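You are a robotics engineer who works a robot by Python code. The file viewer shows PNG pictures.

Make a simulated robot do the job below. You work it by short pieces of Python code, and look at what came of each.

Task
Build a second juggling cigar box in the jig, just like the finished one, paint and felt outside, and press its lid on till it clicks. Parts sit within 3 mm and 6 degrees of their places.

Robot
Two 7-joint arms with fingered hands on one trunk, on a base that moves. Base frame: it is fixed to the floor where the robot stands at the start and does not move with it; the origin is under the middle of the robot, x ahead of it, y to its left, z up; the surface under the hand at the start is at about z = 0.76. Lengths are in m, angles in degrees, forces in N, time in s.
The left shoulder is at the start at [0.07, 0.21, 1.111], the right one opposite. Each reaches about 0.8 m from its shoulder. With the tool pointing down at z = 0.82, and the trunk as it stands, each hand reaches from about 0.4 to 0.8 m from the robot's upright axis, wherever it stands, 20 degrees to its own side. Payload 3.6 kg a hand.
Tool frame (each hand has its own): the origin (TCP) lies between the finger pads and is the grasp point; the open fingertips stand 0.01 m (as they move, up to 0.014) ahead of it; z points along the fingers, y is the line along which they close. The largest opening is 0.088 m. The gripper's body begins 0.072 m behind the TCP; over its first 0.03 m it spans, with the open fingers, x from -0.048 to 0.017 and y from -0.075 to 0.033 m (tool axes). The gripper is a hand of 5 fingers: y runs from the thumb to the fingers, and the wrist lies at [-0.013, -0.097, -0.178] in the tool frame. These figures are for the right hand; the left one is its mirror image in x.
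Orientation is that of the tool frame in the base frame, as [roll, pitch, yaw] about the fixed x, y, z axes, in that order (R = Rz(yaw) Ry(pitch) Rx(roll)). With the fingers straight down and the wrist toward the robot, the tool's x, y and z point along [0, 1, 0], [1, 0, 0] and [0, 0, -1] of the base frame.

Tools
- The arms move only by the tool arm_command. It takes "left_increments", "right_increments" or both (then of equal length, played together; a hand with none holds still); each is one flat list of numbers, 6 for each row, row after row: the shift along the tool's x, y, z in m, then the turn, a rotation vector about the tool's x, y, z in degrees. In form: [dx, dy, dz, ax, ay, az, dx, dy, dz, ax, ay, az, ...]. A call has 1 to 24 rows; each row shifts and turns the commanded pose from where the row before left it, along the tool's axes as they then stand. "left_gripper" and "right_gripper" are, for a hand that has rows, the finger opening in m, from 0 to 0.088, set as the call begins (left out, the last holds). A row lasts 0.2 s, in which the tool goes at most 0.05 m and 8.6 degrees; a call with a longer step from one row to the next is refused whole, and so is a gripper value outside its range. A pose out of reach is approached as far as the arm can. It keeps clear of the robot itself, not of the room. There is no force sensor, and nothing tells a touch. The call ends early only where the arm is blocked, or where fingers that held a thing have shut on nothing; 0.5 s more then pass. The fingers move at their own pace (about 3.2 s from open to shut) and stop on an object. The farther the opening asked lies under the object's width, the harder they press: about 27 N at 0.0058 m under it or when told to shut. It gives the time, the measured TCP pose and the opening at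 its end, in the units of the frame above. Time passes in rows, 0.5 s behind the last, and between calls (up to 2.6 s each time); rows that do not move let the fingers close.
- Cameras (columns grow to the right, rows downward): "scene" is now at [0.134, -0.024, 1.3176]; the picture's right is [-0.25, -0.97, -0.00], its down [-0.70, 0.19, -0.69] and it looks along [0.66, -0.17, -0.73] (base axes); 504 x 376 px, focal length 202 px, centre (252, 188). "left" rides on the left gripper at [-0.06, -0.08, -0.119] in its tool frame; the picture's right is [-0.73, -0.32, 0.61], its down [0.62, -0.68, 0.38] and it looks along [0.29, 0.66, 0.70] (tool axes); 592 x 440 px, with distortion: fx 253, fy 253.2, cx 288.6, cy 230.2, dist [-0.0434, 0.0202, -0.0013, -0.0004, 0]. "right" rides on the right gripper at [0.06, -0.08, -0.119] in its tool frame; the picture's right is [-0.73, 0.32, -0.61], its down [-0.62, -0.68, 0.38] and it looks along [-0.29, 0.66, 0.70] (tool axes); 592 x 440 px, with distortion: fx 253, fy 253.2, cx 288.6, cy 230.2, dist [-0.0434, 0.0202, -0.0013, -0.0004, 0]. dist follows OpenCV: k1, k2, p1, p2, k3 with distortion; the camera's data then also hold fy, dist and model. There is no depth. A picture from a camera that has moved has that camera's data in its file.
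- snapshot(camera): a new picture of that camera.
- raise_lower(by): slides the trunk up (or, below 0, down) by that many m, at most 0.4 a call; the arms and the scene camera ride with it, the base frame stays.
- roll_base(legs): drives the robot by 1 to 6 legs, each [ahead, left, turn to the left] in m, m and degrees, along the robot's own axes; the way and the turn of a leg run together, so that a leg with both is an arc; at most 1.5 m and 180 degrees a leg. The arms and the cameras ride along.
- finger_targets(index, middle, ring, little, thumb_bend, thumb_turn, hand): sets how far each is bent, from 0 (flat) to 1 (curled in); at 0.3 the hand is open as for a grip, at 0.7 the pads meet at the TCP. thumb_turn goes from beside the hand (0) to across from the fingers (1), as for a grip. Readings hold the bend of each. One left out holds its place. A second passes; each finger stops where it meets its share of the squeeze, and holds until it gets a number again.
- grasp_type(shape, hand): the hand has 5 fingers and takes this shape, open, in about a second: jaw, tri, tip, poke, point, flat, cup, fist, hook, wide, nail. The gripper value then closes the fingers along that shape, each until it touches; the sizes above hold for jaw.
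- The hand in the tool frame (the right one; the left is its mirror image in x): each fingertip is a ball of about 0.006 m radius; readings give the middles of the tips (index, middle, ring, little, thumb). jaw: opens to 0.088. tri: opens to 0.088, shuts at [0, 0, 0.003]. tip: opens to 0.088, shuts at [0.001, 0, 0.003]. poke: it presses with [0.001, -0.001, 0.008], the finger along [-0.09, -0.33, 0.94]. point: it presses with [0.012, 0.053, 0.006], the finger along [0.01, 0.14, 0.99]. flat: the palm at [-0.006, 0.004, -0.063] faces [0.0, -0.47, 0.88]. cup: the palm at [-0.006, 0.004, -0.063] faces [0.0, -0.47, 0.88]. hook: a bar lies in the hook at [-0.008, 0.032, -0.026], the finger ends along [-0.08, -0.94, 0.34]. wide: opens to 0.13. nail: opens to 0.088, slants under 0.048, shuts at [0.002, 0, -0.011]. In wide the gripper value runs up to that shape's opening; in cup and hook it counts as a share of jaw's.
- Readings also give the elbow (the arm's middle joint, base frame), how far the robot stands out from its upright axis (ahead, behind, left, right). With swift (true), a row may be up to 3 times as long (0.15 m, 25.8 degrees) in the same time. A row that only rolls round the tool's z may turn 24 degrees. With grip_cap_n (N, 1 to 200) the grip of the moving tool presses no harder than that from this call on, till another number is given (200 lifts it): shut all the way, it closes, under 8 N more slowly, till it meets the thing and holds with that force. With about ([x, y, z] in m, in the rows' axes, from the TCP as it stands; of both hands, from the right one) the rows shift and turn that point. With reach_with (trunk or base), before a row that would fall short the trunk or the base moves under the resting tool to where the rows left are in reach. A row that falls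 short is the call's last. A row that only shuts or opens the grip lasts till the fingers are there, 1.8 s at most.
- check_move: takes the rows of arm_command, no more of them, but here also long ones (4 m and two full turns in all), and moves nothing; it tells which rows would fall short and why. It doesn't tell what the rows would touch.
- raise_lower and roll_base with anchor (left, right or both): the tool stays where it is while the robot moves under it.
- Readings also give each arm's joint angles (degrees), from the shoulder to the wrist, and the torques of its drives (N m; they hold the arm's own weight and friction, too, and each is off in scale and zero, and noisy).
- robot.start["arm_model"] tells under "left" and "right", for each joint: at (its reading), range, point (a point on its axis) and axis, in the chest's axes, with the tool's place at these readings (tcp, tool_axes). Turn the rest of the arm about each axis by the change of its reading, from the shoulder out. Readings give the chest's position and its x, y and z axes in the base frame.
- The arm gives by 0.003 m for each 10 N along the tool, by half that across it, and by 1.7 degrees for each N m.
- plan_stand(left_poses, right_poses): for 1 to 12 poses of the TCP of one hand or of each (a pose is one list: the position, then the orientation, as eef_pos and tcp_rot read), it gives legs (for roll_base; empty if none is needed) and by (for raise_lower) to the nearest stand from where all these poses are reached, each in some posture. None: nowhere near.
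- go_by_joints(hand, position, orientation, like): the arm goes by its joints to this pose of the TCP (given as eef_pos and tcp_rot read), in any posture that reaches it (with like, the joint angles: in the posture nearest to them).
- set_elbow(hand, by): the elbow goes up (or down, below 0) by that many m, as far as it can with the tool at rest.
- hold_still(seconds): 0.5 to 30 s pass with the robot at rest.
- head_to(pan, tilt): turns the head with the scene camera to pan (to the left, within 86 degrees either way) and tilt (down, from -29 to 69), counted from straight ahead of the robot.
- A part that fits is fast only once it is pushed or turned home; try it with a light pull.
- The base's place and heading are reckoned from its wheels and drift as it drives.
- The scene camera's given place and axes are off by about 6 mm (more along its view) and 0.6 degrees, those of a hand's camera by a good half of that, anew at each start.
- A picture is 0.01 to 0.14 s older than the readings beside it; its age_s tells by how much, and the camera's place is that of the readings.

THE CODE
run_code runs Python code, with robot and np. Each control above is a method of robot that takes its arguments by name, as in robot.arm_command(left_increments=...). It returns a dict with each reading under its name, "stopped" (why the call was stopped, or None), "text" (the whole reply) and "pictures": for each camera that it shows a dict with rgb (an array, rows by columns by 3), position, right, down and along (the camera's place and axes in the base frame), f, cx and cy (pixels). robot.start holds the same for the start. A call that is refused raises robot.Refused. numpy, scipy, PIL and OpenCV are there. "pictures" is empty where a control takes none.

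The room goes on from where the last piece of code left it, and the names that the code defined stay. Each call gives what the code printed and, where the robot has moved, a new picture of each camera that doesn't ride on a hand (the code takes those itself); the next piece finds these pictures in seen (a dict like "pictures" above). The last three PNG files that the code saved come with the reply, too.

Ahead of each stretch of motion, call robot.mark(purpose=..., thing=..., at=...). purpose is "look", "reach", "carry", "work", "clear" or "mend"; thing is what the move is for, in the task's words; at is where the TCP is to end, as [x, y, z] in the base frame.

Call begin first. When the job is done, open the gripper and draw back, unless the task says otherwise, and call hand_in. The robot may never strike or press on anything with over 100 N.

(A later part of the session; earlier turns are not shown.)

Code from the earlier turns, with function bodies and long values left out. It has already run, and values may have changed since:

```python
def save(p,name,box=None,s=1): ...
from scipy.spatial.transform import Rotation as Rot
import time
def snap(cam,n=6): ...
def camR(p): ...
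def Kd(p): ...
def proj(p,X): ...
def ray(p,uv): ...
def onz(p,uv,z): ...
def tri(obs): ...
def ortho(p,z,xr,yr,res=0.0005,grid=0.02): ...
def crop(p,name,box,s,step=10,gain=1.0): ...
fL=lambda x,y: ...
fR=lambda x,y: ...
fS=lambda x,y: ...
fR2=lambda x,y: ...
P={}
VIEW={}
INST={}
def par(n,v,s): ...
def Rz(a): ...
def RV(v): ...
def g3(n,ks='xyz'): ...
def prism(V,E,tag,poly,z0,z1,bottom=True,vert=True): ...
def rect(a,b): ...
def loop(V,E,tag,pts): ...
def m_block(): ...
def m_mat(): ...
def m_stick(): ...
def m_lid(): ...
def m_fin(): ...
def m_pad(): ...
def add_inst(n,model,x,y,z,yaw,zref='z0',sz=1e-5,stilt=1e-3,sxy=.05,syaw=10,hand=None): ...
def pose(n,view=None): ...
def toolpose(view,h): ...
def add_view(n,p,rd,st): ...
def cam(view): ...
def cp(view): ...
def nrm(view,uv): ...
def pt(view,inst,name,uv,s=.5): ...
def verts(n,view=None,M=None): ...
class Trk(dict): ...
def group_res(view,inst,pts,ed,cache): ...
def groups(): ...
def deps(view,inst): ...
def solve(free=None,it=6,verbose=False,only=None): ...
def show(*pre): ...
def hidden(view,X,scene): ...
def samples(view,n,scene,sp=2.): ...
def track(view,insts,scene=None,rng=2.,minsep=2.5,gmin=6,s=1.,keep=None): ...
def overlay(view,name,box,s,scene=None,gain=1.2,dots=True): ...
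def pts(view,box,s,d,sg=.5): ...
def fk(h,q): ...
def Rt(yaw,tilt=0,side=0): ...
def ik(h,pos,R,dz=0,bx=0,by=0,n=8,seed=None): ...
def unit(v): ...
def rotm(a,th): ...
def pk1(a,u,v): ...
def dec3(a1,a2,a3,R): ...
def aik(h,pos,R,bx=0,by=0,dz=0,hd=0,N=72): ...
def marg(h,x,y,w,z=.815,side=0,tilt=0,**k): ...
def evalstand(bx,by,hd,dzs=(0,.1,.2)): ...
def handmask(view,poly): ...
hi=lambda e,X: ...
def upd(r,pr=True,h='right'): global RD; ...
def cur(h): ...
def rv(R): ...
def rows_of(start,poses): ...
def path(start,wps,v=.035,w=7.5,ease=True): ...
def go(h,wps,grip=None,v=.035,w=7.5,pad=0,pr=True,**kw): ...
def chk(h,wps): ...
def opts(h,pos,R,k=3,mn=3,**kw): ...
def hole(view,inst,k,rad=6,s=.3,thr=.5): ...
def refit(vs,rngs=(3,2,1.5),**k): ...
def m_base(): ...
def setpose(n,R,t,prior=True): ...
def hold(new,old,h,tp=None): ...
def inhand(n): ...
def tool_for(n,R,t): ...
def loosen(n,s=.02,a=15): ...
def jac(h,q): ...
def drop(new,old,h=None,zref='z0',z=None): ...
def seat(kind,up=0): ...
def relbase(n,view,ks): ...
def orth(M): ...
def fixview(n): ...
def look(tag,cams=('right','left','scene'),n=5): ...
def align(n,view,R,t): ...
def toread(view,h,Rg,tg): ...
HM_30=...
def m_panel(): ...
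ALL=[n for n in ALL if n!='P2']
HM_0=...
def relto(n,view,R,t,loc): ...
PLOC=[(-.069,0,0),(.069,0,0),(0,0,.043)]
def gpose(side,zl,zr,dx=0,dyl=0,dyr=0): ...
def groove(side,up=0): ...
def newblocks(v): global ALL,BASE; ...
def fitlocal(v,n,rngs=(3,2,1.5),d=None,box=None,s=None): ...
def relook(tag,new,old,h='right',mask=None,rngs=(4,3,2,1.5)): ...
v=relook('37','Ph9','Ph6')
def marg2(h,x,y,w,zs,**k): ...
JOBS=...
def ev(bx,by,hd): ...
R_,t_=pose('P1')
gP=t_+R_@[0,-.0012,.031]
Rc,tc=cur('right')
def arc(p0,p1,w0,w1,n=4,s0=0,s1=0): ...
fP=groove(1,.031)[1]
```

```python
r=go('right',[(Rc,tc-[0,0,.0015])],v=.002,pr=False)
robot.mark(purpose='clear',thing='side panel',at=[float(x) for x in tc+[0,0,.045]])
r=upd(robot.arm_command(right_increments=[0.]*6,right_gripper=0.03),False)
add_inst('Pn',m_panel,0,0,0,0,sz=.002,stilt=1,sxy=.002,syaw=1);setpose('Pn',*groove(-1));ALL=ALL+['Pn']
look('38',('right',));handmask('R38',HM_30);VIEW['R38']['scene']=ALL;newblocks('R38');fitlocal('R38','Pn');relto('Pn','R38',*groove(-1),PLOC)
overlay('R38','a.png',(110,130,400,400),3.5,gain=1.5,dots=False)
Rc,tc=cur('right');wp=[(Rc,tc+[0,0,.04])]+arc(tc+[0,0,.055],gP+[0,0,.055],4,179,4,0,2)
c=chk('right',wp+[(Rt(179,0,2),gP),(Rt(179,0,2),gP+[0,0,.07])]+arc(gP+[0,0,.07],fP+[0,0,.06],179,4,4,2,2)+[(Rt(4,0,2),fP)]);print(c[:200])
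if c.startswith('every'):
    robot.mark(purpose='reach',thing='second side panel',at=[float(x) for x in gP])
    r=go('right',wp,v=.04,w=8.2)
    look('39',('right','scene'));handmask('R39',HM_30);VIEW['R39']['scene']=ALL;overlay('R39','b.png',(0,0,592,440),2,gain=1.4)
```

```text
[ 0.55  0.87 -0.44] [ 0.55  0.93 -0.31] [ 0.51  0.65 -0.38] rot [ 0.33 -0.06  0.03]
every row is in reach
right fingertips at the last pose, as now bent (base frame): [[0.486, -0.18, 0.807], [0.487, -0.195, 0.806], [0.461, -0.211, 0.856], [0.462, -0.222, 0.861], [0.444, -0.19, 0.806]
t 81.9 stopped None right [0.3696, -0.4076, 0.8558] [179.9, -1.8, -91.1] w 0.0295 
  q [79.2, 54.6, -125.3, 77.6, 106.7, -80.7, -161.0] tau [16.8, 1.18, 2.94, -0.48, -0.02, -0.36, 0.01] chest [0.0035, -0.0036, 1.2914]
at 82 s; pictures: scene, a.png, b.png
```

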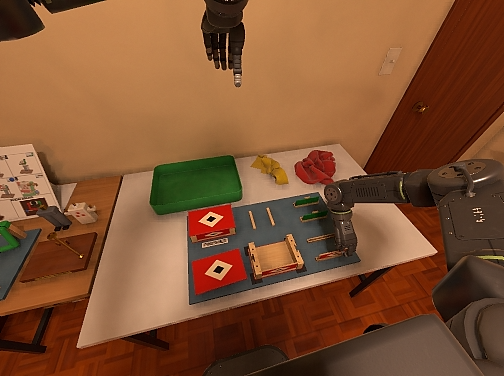

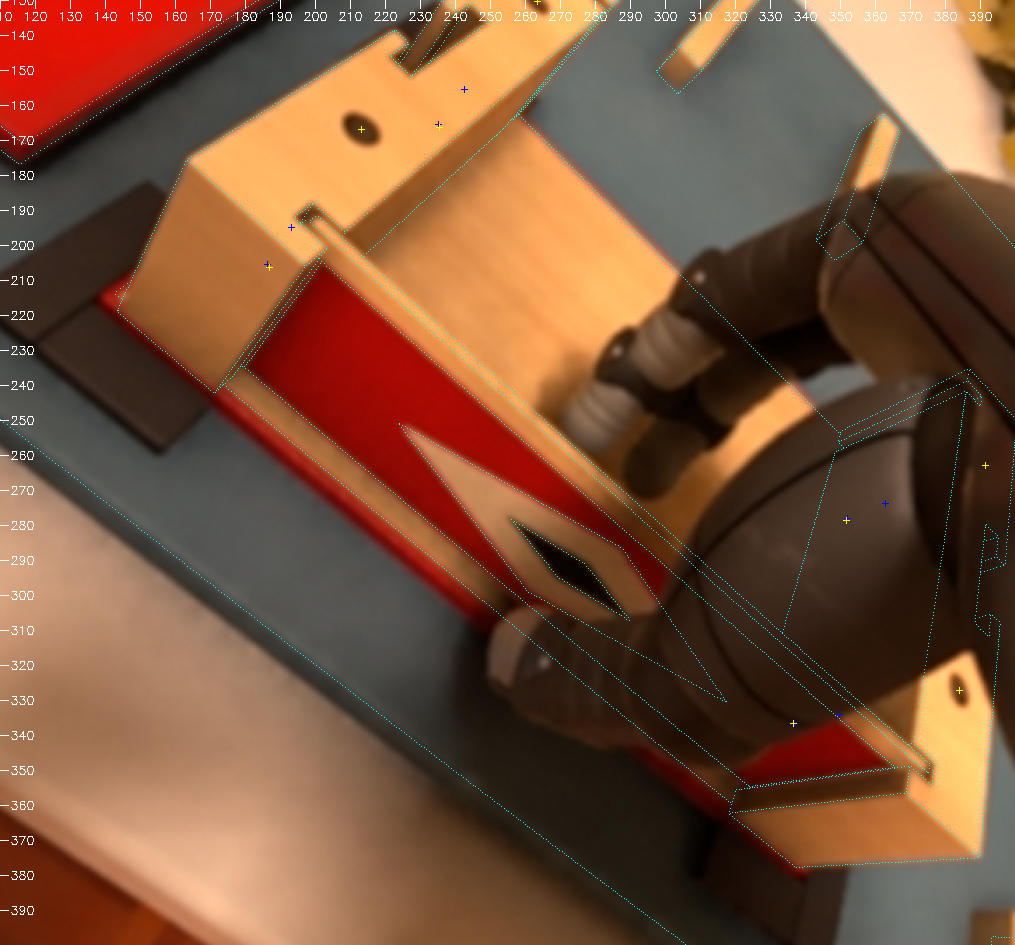

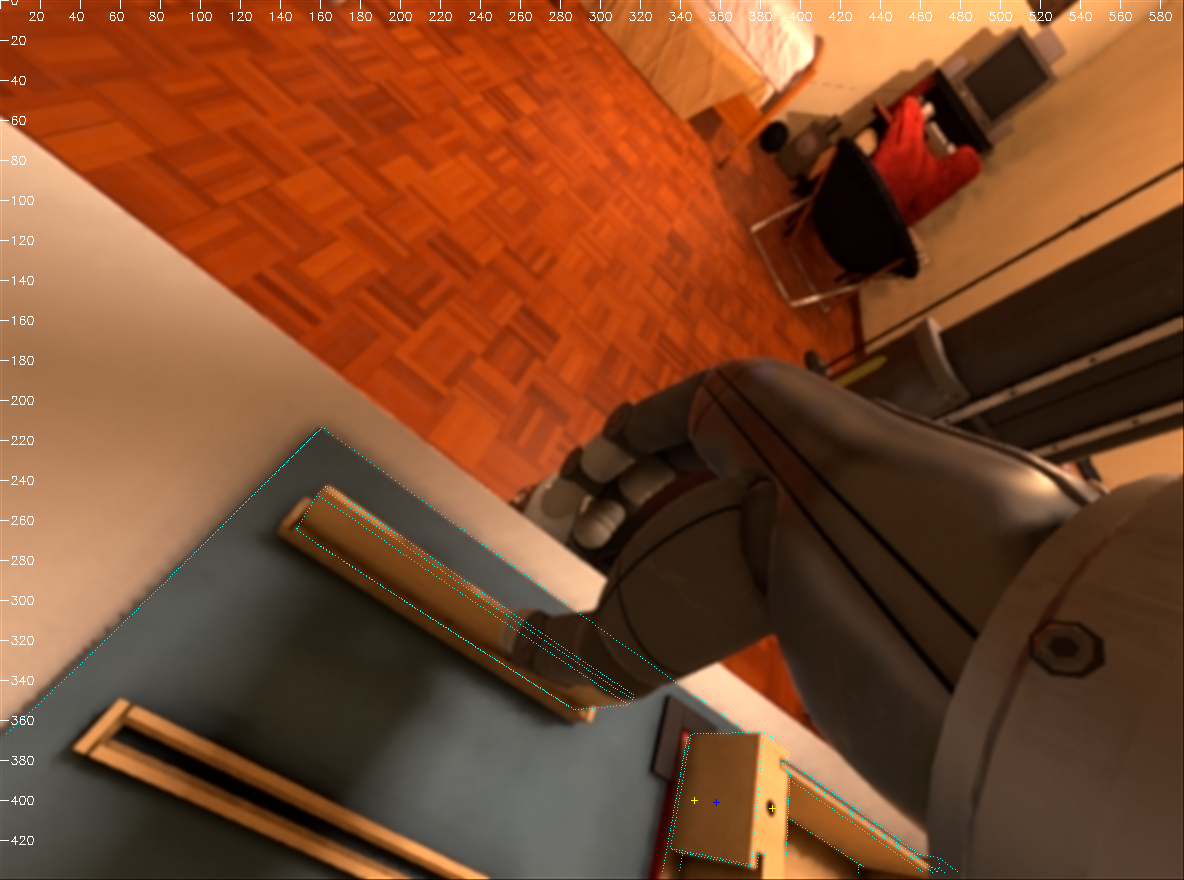

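```python
VIEW['R39']['insts']=[q for q in ALL if not q.startswith('base')]
par('pT',.0034,.0005);par('pc',.0035,.001)
t0=time.time();refit(['R39','R38','R24'],(2,1.5));print(time.time()-t0);show('','P1','sr39','right');relto('Pn','R38',*groove(-1),PLOC)
R_,t_=pose('P1');gP=t_+R_@[0,-.0015,.031]
r=go('right',[toread('R39','right',Rt(179,0,2),gP+[0,0,.03]),toread('R39','right',Rt(179,0,2),gP)],v=.015)
look('40',('right',));VIEW['R40']['scene']=ALL;handmask('R40',HM_30);fitlocal('R40','P1',(2.5,1.5))
R_,t_=pose('P1');Rr,tr=toolpose('R40','right');d=R_.T@(tr-t_);print(d);show('P1')
overlay('R40','a.png',(130,170,380,400),4.5,gain=1.8);overlay('R39','b.png',(320,350,480,440),7,gain=1.8);
```

```text
18.26172637939453
 z0=770.85(0.47) kL=115.24(0.09) kW=20.20(0.03) kH=43.29(0.07) nw=15.84(0.09) tw=27.58(0.14) lt=3.21(0.08) td=7.88(0.04) gs=50.61(0.06) gw=4.23(0.08) gd=5.94(0.09) hs=30.99(0.05) hy=-0.02(0.05) bW=111.65(0.08) bL=171.98(0.13) bT=5.00(2.00) py=73.89(0.13) ph=13.07(0.29) mW=349.40(0.22) mL=619.34(0.41) sL=90.26(0.26) sW=10.29(0.06) sH=12.54(0.08) lW=114.90(0.09) lL=175.55(0.16) lT=5.59(0.04) D1=38.60(0.07) D2=50.55(0.10) d1=14.23(0.09) d2=19.16(0.12) pL=138.65(0.30) pT=4.30(0.03) pH=43.02(0.19) E1=39.01(0.23) E2=14.33(0.13) e1=14.24(0.39) e2=4.32(0.27) rL=126.81(0.29) fL=107.33(0.41) fT=2.77(0.04) fH=42.68(0.75) fn=12.21(0.55) ft=25.49(0.53) fl=5.23(0.16) fd=7.30(0.16) fh=43.30(0.75) px=31.17(0.09) pc=3.26(0.05) pw=1.80(0.03) pe=1.05(0.24)
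P1 x=372.09(0.21) y=-405.50(0.20) z=0.37(0.18) w=-90.99(0.04) a=0.39(0.23) b=-0.05(0.09)
sr39 x=-0.06(0.22) y=0.57(0.23) z=-0.08(0.21) a=0.05(0.06) b=0.03(0.06) c=0.05(0.05)
right x=1.51(0.31) y=-2.07(0.19) z=3.72(0.32) a=-0.08(0.03) b=0.23(0.02) c=-0.37(0.03)
[0.29 0.52 0.08] [ 0.29  0.79 -0.11] [ 0.35  0.35 -0.02] rot [0.4  0.08 0.11]
t 83.3 stopped None right [0.3699, -0.4067, 0.8042] [-179.7, -1.9, -90.8] w 0.0295 
  q [70.3, 48.6, -123.3, 67.0, 107.5, -76.3, -165.1] tau [16.08, 2.19, 2.74, -0.35, -0.06, -0.28, 0.03] chest [0.0037, -0.0034, 1.2915]
[ 0.001  -0.0007  0.0325]
P1 x=371.12(2.29) y=-405.51(0.36) z=0.04(0.29) w=-91.25(0.27) a=-0.31(3.15) b=0.00(0.10)
at 83 s; pictures: scene, a.png, b.png
```

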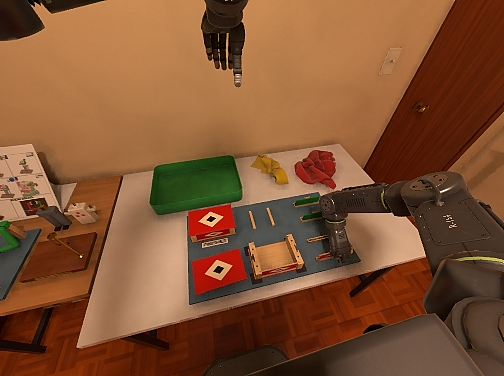

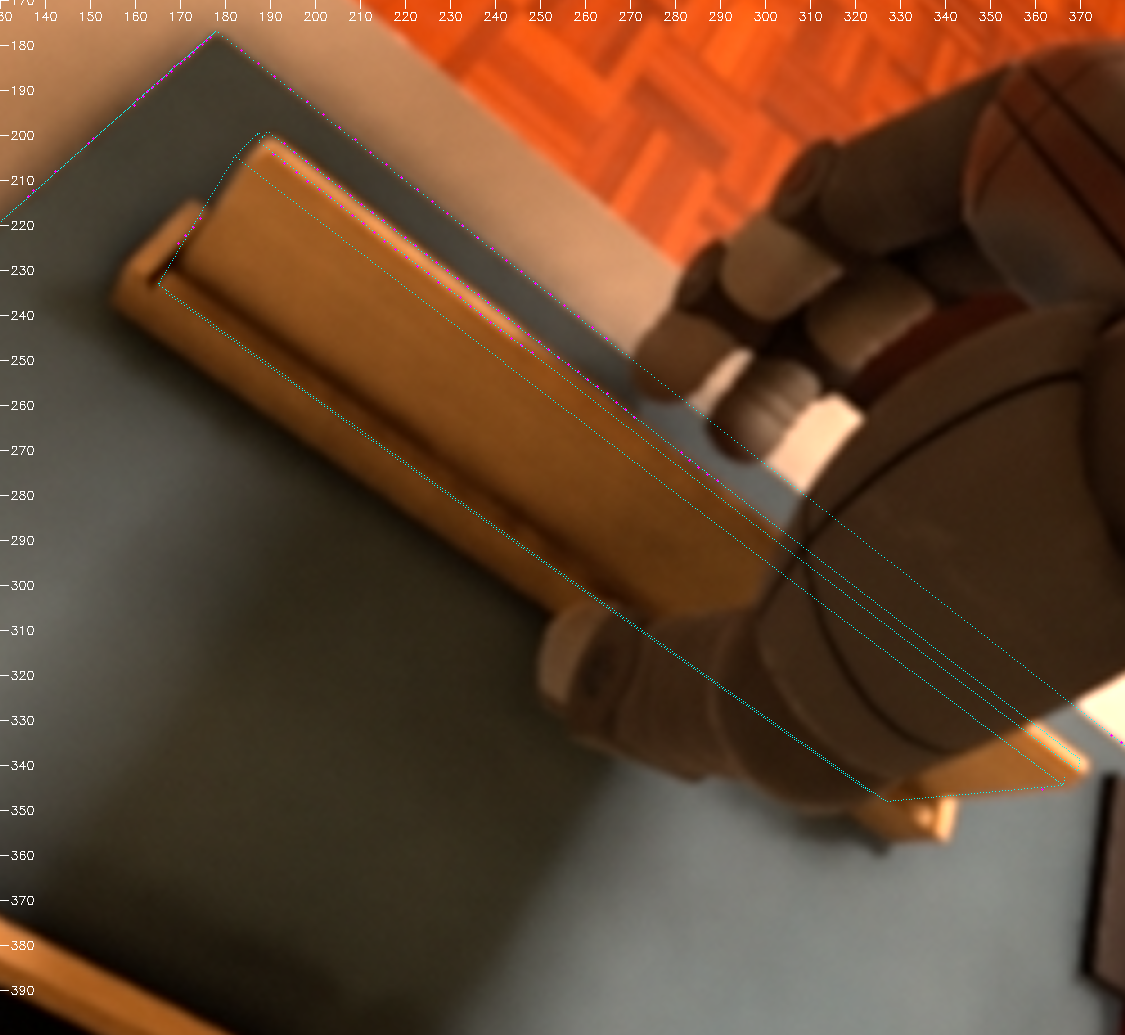

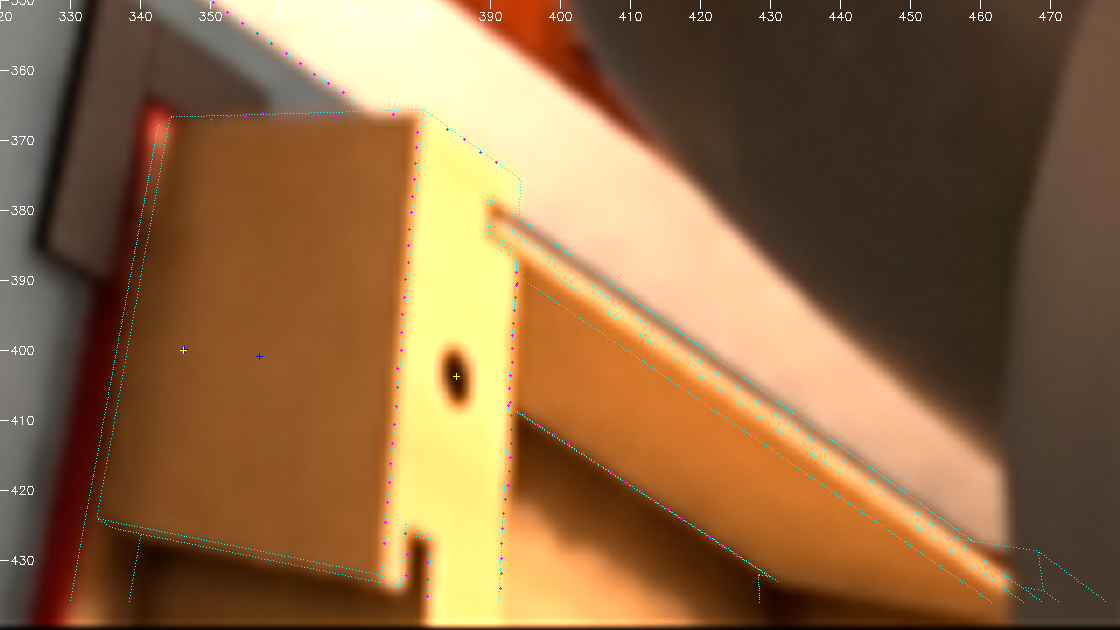

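```python
r=upd(robot.arm_command(right_increments=[-.0005,.0008,.0012,0,0,0],right_gripper=0.0,grip_cap_n=9))
r=upd(robot.arm_command(right_increments=[0.]*6,right_gripper=0.0),False) if r['right_width']>.003 else r
print(r['t'],r['right_fingertips'],r['right_bend'])
hold('Qh','P1','right');ALL=[n for n in ALL if n!='P1']
look('41',('right',));VIEW['R41']['scene']=ALL+['Qh'];handmask('R41',HM_0);overlay('R41','a.png',(130,170,380,400),4,gain=1.8)
robot.mark(purpose='carry',thing='second side panel',at=[float(x) for x in fP])
R_,t_=cur('right');r=go('right',[(R_,t_+[0,0,.03])],v=.01)
print(r['right_fingertips'],r['right_bend'])
look('42',('right',));VIEW['R42']['scene']=ALL+['Qh'];handmask('R42',HM_0);overlay('R42','b.png',(130,170,380,400),4.5,gain=1.8);
```

```text
t 84.1 stopped None right [0.3705, -0.4062, 0.7998] [-179.7, -1.9, -90.7] w 0.0117 
  q [69.9, 48.5, -123.2, 66.8, 107.4, -76.0, -165.1] tau [16.69, 2.38, 2.65, -0.39, 0.05, -0.3, -0.01] chest [0.0036, -0.0034, 1.2914]
85.1 [[0.0072, 0.0045, 0.0039], [-0.0076, 0.0046, 0.0016], [-0.021, -0.0054, -0.0486], [-0.0303, -0.0066, -0.0544], [-0.0004, -0.0079, 0.0031]] [0.67, 0.71, 0.97, 0.98, 0.7, 1.0]
t 86.7 stopped None right [0.3696, -0.4054, 0.8313] [-179.6, -1.9, -90.8] w 0.0 
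  q [76.0, 52.1, -125.5, 74.1, 107.1, -77.9, -162.2] tau [15.82, 1.52, 3.01, -0.52, 0.15, -0.36, -0.02] chest [0.004, -0.0013, 1.2896]
[[0.0067, 0.0055, 0.0032], [-0.0076, 0.0063, 0.0027], [-0.021, -0.0032, -0.0543], [-0.0314, -0.0051, -0.0587], [-0.0004, -0.0064, 0.0027]] [0.7, 0.7, 1.0, 1.0, 0.7, 1.0]
at 87 s; pictures: scene, a.png, b.png
```

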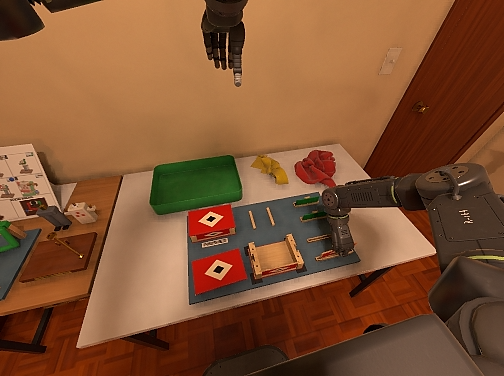

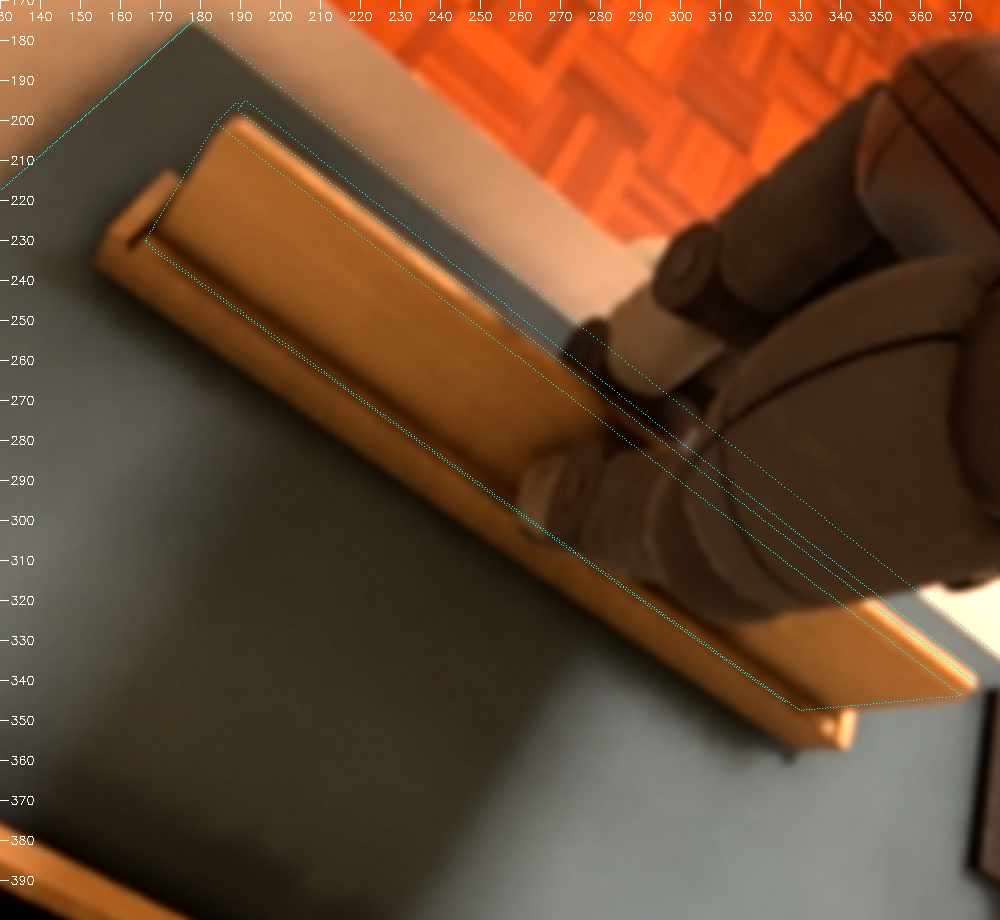

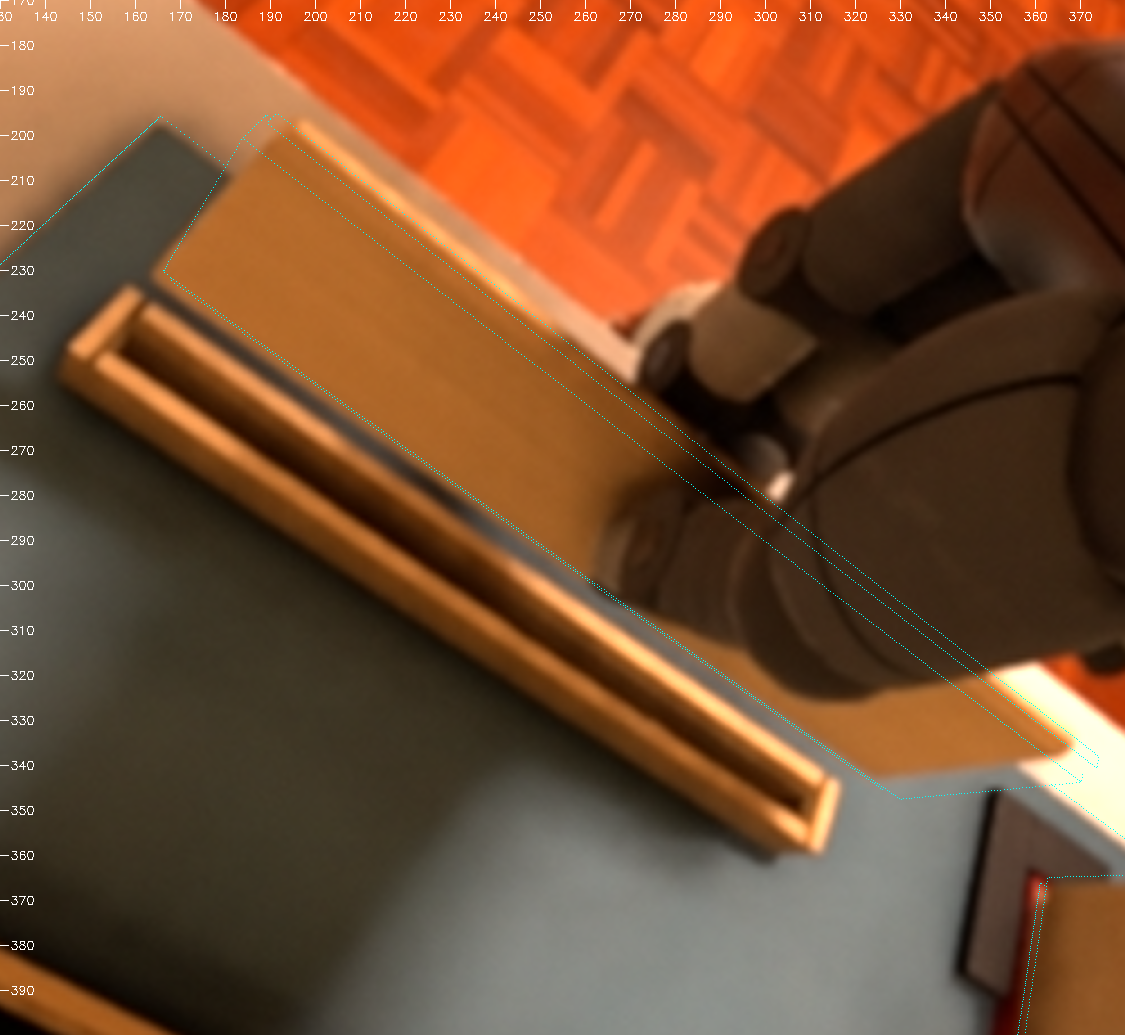

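```python
def m_pback():
    a,b,H,c,w,e=P['pL']/2,.0018,P['pH'],P['pc'],P['pw']/2,P['pe'];V={};E=[]
    loop(V,E,'t',[(x,y,H) for x,y in rect(a-e,w)]);loop(V,E,'b',[(x,y,0) for x,y in rect(a-e,w)])
    for i,(x,y) in enumerate(rect(a,b)):V[f'mt{i}']=(x,y,H-c);V[f'mb{i}']=(x,y,c);E.append((f'mt{i}',f'mb{i}'))
    return V,E,[(-a,a,-b,b,c,H-c),(-a+e,a-e,-w,w,0,H)]
INST['Qh']['model']=m_pback
fitlocal('R42','Qh',d=dict(t2=(293,126),b2=(153,277),b3=(872,777),t3=(1071,745)),box=(130,170),s=4.5);show('Qh');print(inhand('Qh'))
overlay('R42','b.png',(130,170,380,400),4.5,gain=1.8)
PLOC=[(-.069,0,0),(.069,0,0),(0,0,.043)]
Rg,tg=align('Qh','R42',*groove(1,P['kH']+.014));R_,t_=cur('right');print(Rot.from_matrix(Rg).as_euler('xyz',degrees=True),tg)
p0=t_+[0,0,.04];wp=[(R_,p0)]+arc(p0+[0,0,.012],tg+[0,0,.018],179,0,4,2,0)[:3]+[(Rg,tg+[0,0,.014]),(Rg,tg)]
c=chk('right',wp+[(Rg,tg-[0,0,.058])]);print(c[:200])
if c.startswith('every'):
    r=go('right',wp,v=.03,w=8.2)
    print(r['right_fingertips'])
    v=relook('43','Qh2','Qh');relto('Qh2',v,*groove(1,P['kH']),PLOC);relto('Qh',v,*groove(1,P['kH']),PLOC)
    overlay(v,'a.png',(110,130,400,400),4,gain=1.5)
```

```text
Qh x=371.74(0.35) y=-406.56(0.30) z=770.68(0.78) w=-88.20(0.33) a=2.24(0.40) b=-4.54(0.55)
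(array([[ 0.9981, -0.0438, -0.0443],
       [-0.0421, -0.9984,  0.0371],
       [-0.0459, -0.0352, -0.9983]]), array([-0.0006, -0.001 ,  0.0292]))
[177.8098   2.5666  86.5665] [ 0.4674 -0.1845  0.8636]
every row is in reach
right fingertips at the last pose, as now bent (base frame): [[0.474, -0.178, 0.802], [0.474, -0.192, 0.803], [0.461, -0.202, 0.86], [0.459, -0.212, 0.865], [0.462, -0.184, 0.802
t 92.3 stopped None right [0.4633, -0.1933, 0.8776] [178.7, 2.4, 94.5] w 0.0 
  q [55.3, 54.3, -95.3, 114.4, 14.4, -59.2, 80.8] tau [13.6, 2.41, 4.02, 1.88, -0.77, 0.0, 0.02] chest [0.0031, -0.0019, 1.2913]
t 93.2 stopped None right [0.4679, -0.1832, 0.8632] [178.2, 2.9, 86.3] w 0.0 
  q [53.6, 48.8, -95.5, 111.0, 11.8, -66.5, 89.0] tau [14.58, 2.07, 3.99, 1.69, -0.76, -0.01, -0.02] chest [0.0043, -0.0011, 1.2915]
[[0.0082, 0.004, 0.0041], [-0.0076, 0.0063, 0.0027], [-0.0212, -0.0041, -0.0553], [-0.0314, -0.0051, -0.0587], [-0.0004, -0.0064, 0.0027]]
[ 0.8   0.77 15.49] [ 0.76  0.34 12.04] [ 1.85 -0.78 13.73] rot [ 1.78  1.43 -0.2 ]
[ 0.83 -0.33 13.75] [ 0.83 -0.57 12.77] [ 1.13 -0.69 13.26] rot [ 0.33  0.41 -0.1 ]
at 93 s; pictures: scene, b.png, a.png
```

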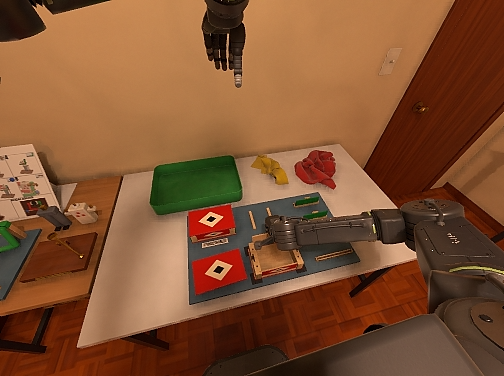

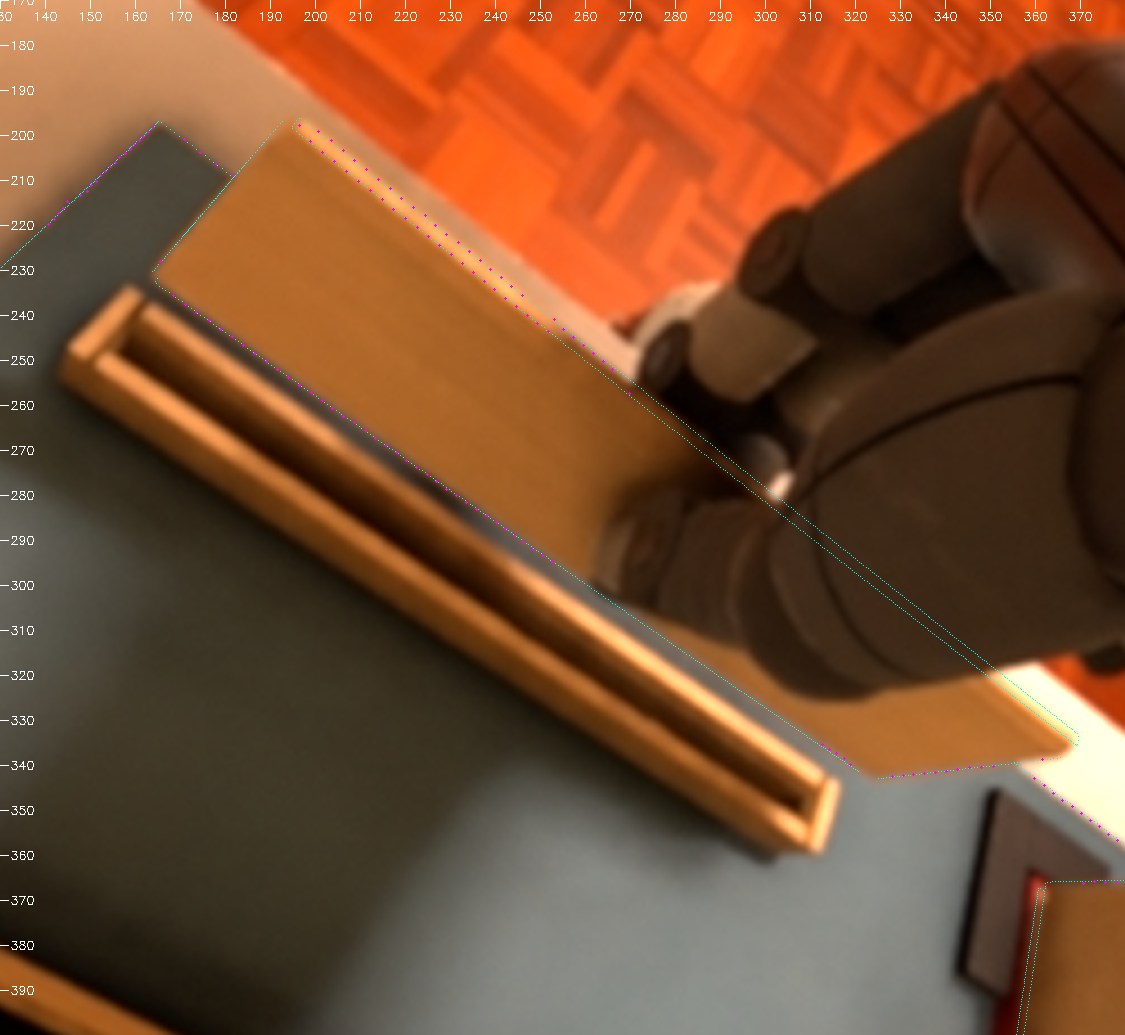

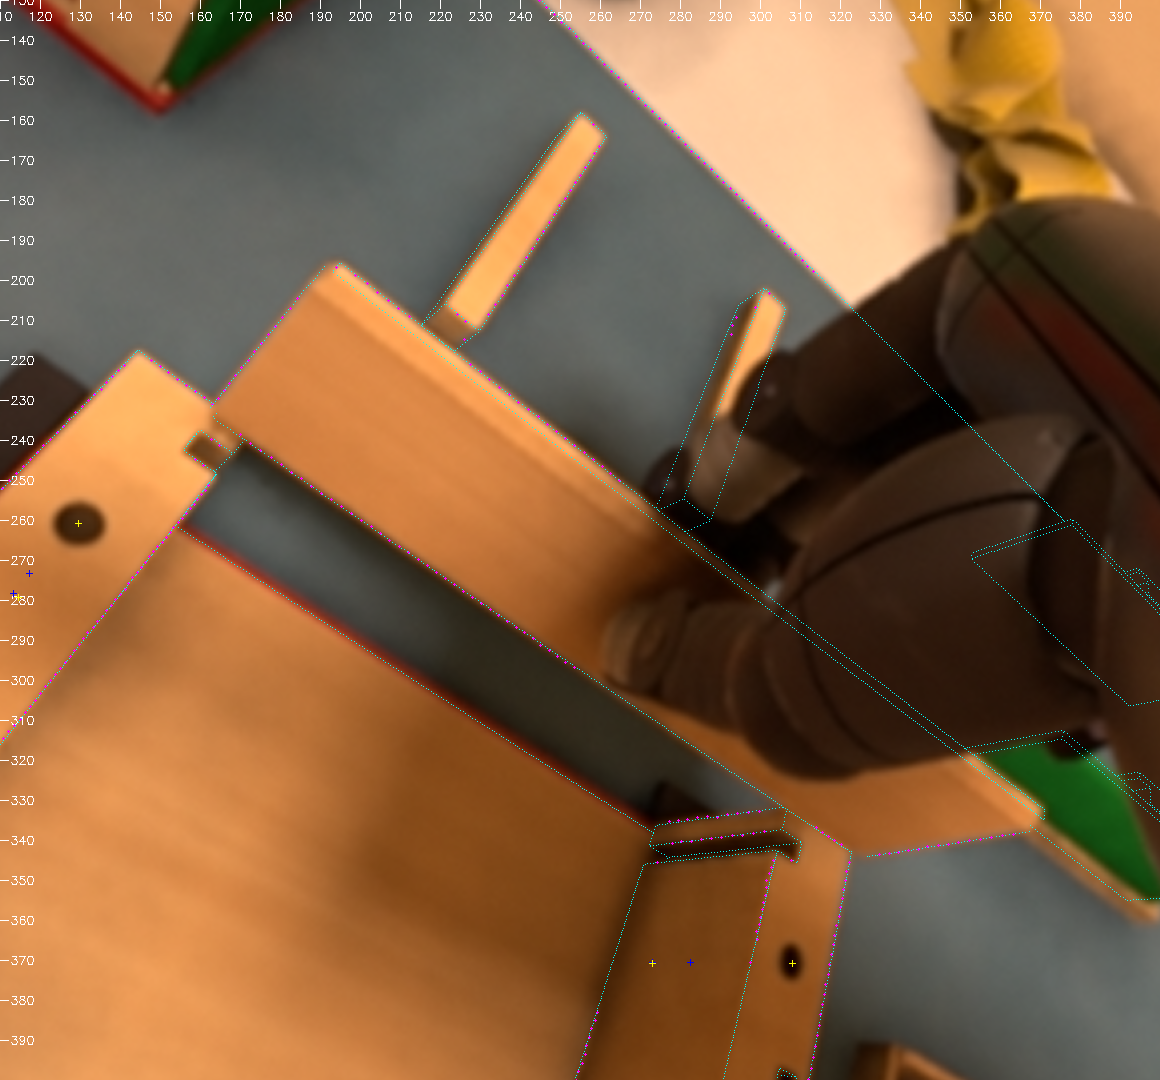

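```python
_mb=m_pback
def m_pback2():
    V,E,B=_mb();return V,E+[('mt2','mt3')],B
INST['Qh2']['model']=m_pback2;fitlocal('R43','Qh2',(2,1.5));relto('Qh2','R43',*groove(1,P['kH']),PLOC)
r=go('right',[align('Qh2','R43',*gpose(1,.007,.007,0.0001,-.0001,-.0001)),align('Qh2','R43',*gpose(1,.0015,.0015,0.0001,-.0001,-.0001))],v=.003,w=1.2)
v=relook('44','Qh3','Qh2');relto('Qh3',v,*groove(1,P['kH']),PLOC);relto('Qh2',v,*groove(1,P['kH']),PLOC)
overlay(v,'a.png',(130,180,220,270),9,gain=1.3,dots=False);overlay(v,'c.png',(280,300,390,380),9,gain=2,dots=False);
```

```text
[ 0.89  0.69 15.42] [ 0.86  0.54 12.38] [ 1.82 -0.55 13.87] rot [ 1.56  1.26 -0.08]
t 94.6 stopped None right [0.4681, -0.1857, 0.8517] [176.5, 1.5, 86.4] w 0.0 
  q [51.4, 49.1, -95.4, 109.5, 7.8, -63.6, 91.3] tau [13.84, 2.34, 3.88, 1.71, -0.84, 0.0, 0.03] chest [0.0044, -0.0009, 1.2915]
[-1.09 -0.7   1.83] [-1.09 -1.1   1.48] [-0.98 -1.    1.65] rot [ 0.13  0.14 -0.17]
[-1.   -0.83  1.9 ] [-1.   -0.8   1.92] [-1.01 -0.77  1.91] rot [-0.07 -0.01  0.01]
at 95 s; pictures: scene, a.png, c.png
```

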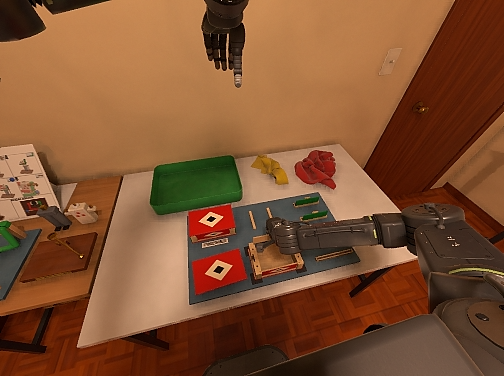

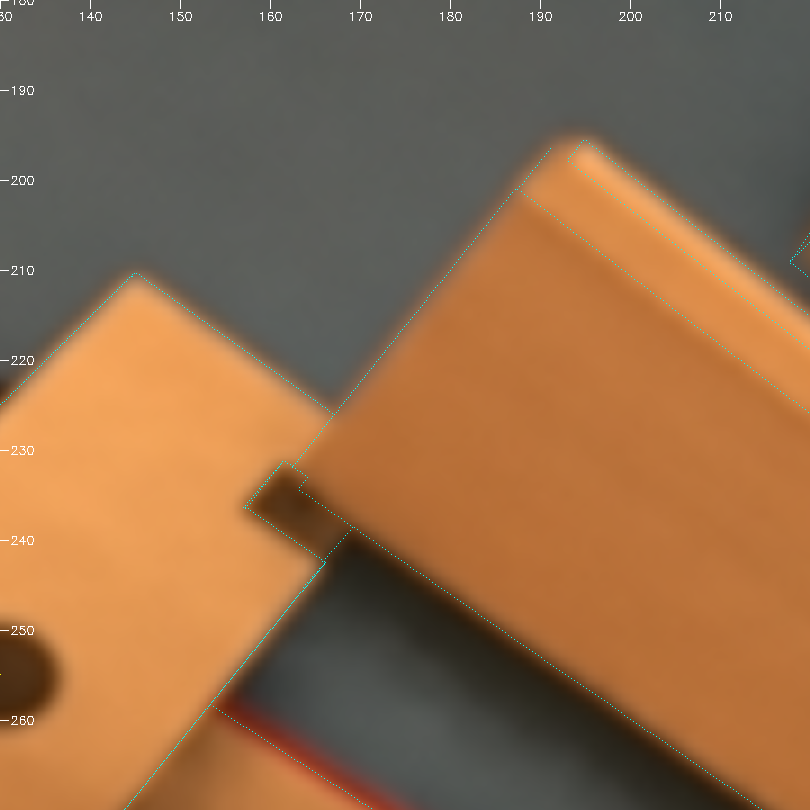

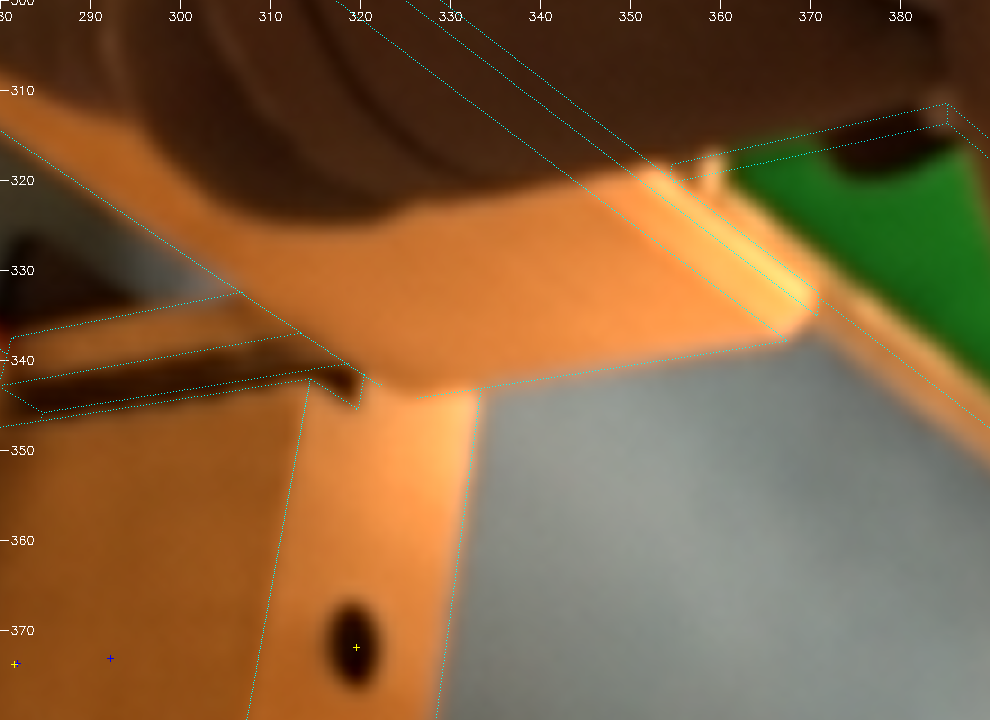

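```python
robot.mark(purpose='work',thing='second side panel',at=[float(x) for x in fP])
def nudge(h,Rf,steps,**kw):
    R_,t_=cur(h);rows=[]
    for d in steps:rows+=list(R_.T@Rf@np.array(d)*.001)+[0,0,0]
    return upd(robot.arm_command(**{h+'_increments':[float(x) for x in rows]},**kw),True,h)
r=nudge('right',groove(1)[0],[(.75,.5,-.7),(0,0,-1.3)])
v=relook('45','Qh4','Qh3');relto('Qh4',v,*groove(1,P['kH']),PLOC);relto('Qh3',v,*groove(1,P['kH']),PLOC)
overlay(v,'a.png',(130,180,220,270),6,gain=1.3,dots=False);overlay(v,'c.png',(280,300,390,380),6,gain=2,dots=False);
```

```text
t 95.5 stopped None right [0.4681, -0.1851, 0.8487] [176.5, 1.5, 86.4] w 0.0 
  q [51.1, 48.9, -95.4, 109.1, 7.4, -63.4, 91.5] tau [13.88, 3.08, 3.9, 1.75, -0.79, 0.03, 0.01] chest [0.0045, -0.0008, 1.2915]
[-0.62 -0.4  -1.06] [-0.62 -0.31 -0.83] [-0.69 -0.31 -0.94] rot [-0.06 -0.1   0.04]
[-0.77 -0.33 -1.03] [-0.77 -0.6  -1.35] [-0.67 -0.54 -1.19] rot [ 0.1   0.13 -0.11]
at 96 s; pictures: scene, a.png, c.png
```

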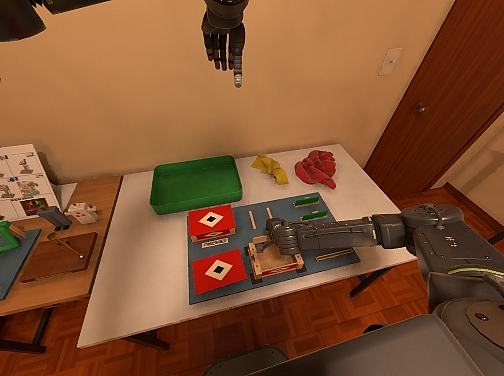

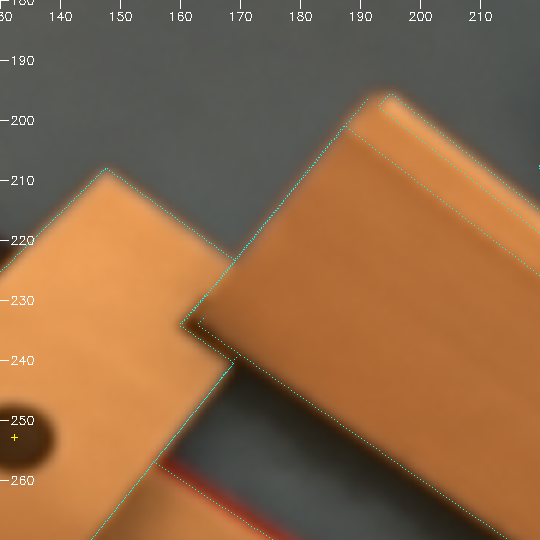

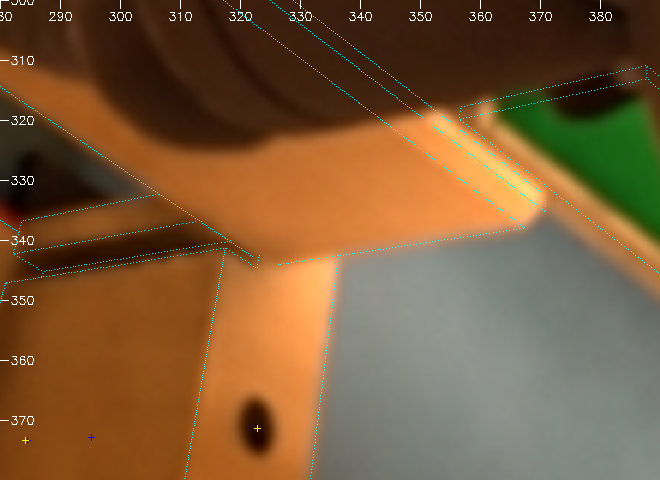

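```python
r=nudge('right',groove(1)[0],[(.5,.15,-1),(0,0,-2),(0,0,-2.5),(0,0,-3)])
v=relook('46','Qh5','Qh4');relto('Qh5',v,*groove(1,P['kH']),PLOC);relto('Qh4',v,*groove(1,P['kH']),PLOC)
overlay(v,'a.png',(110,130,400,400),3.5,gain=1.5,dots=False);
```

```text
t 97.0 stopped None right [0.4658, -0.184, 0.8399] [176.5, 1.5, 86.4] w 0.0 
  q [50.1, 48.1, -95.5, 107.7, 6.4, -62.7, 92.1] tau [13.49, 3.03, 3.7, 1.8, -0.75, 0.05, 0.01] chest [0.0045, -0.0008, 1.2915]
[  0.44  -0.06 -11.43] [ 0.4   0.57 -8.42] [-0.52  0.62 -9.94] rot [-0.49 -1.25  0.26]
[ 0.08  0.73 -9.96] [ 0.08  0.57 -9.58] [-0.04  0.67 -9.77] rot [-0.03 -0.15 -0.07]
at 97 s; pictures: scene, a.png
```

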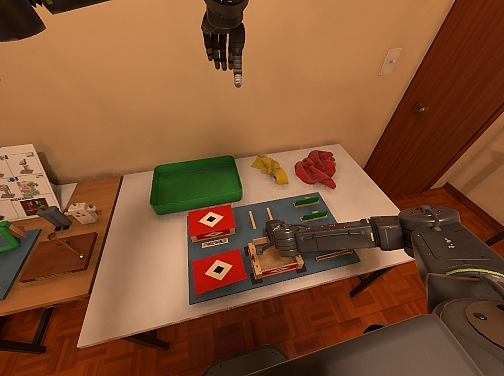

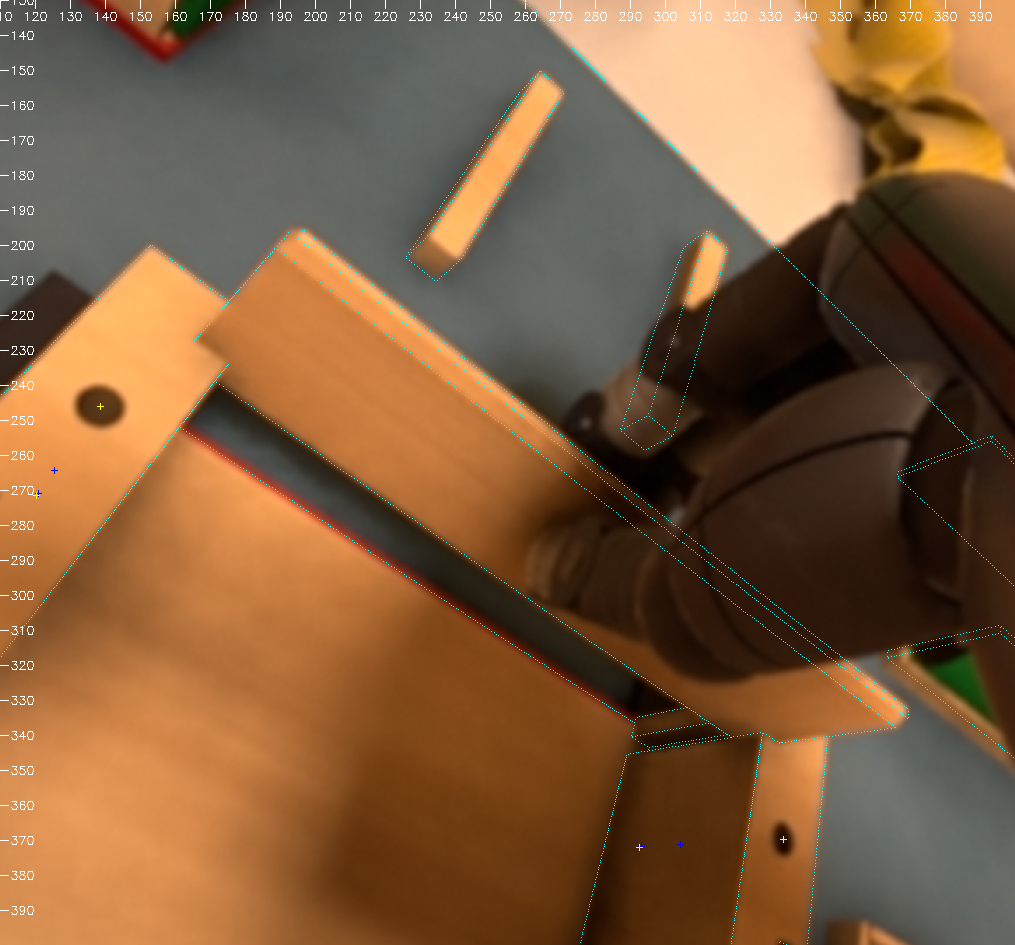

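```python
r=nudge('right',groove(1)[0],[(0,-.4,-2)]+[(0,0,-4)]*7+[(0,0,-2.5),(0,0,-1.3)])
v=relook('47','Qh6','Qh4');relto('Qh6',v,*groove(1,P['kH']),PLOC);relto('Qh4',v,*groove(1,P['kH']),PLOC)
overlay(v,'a.png',(110,130,400,400),3.5,gain=1.5,dots=False);
crop(VIEW['R18'],'b.png',(0,340,130,440),9,gain=1.4);crop(VIEW['R20'],'c.png',(0,340,130,440),9,gain=1.4);
```

```text
t 99.5 stopped None right [0.4685, -0.184, 0.8068] [176.5, 1.5, 86.4] w 0.0 
  q [46.7, 45.3, -95.4, 101.1, 3.0, -59.1, 93.8] tau [13.98, 3.3, 3.72, 1.67, -0.88, -0.05, 0.01] chest [0.0043, -0.0007, 1.2915]
[  0.12   0.47 -41.71] [  0.12   0.67 -41.4 ] [  0.03   1.19 -41.56] rot [-0.82 -0.13  0.08]
[  0.13  -0.2  -43.07] [  0.13  -0.15 -42.7 ] [  0.01  -0.18 -42.88] rot [ 0.   -0.15  0.02]
at 99 s; pictures: scene, a.png, b.png, c.png
```

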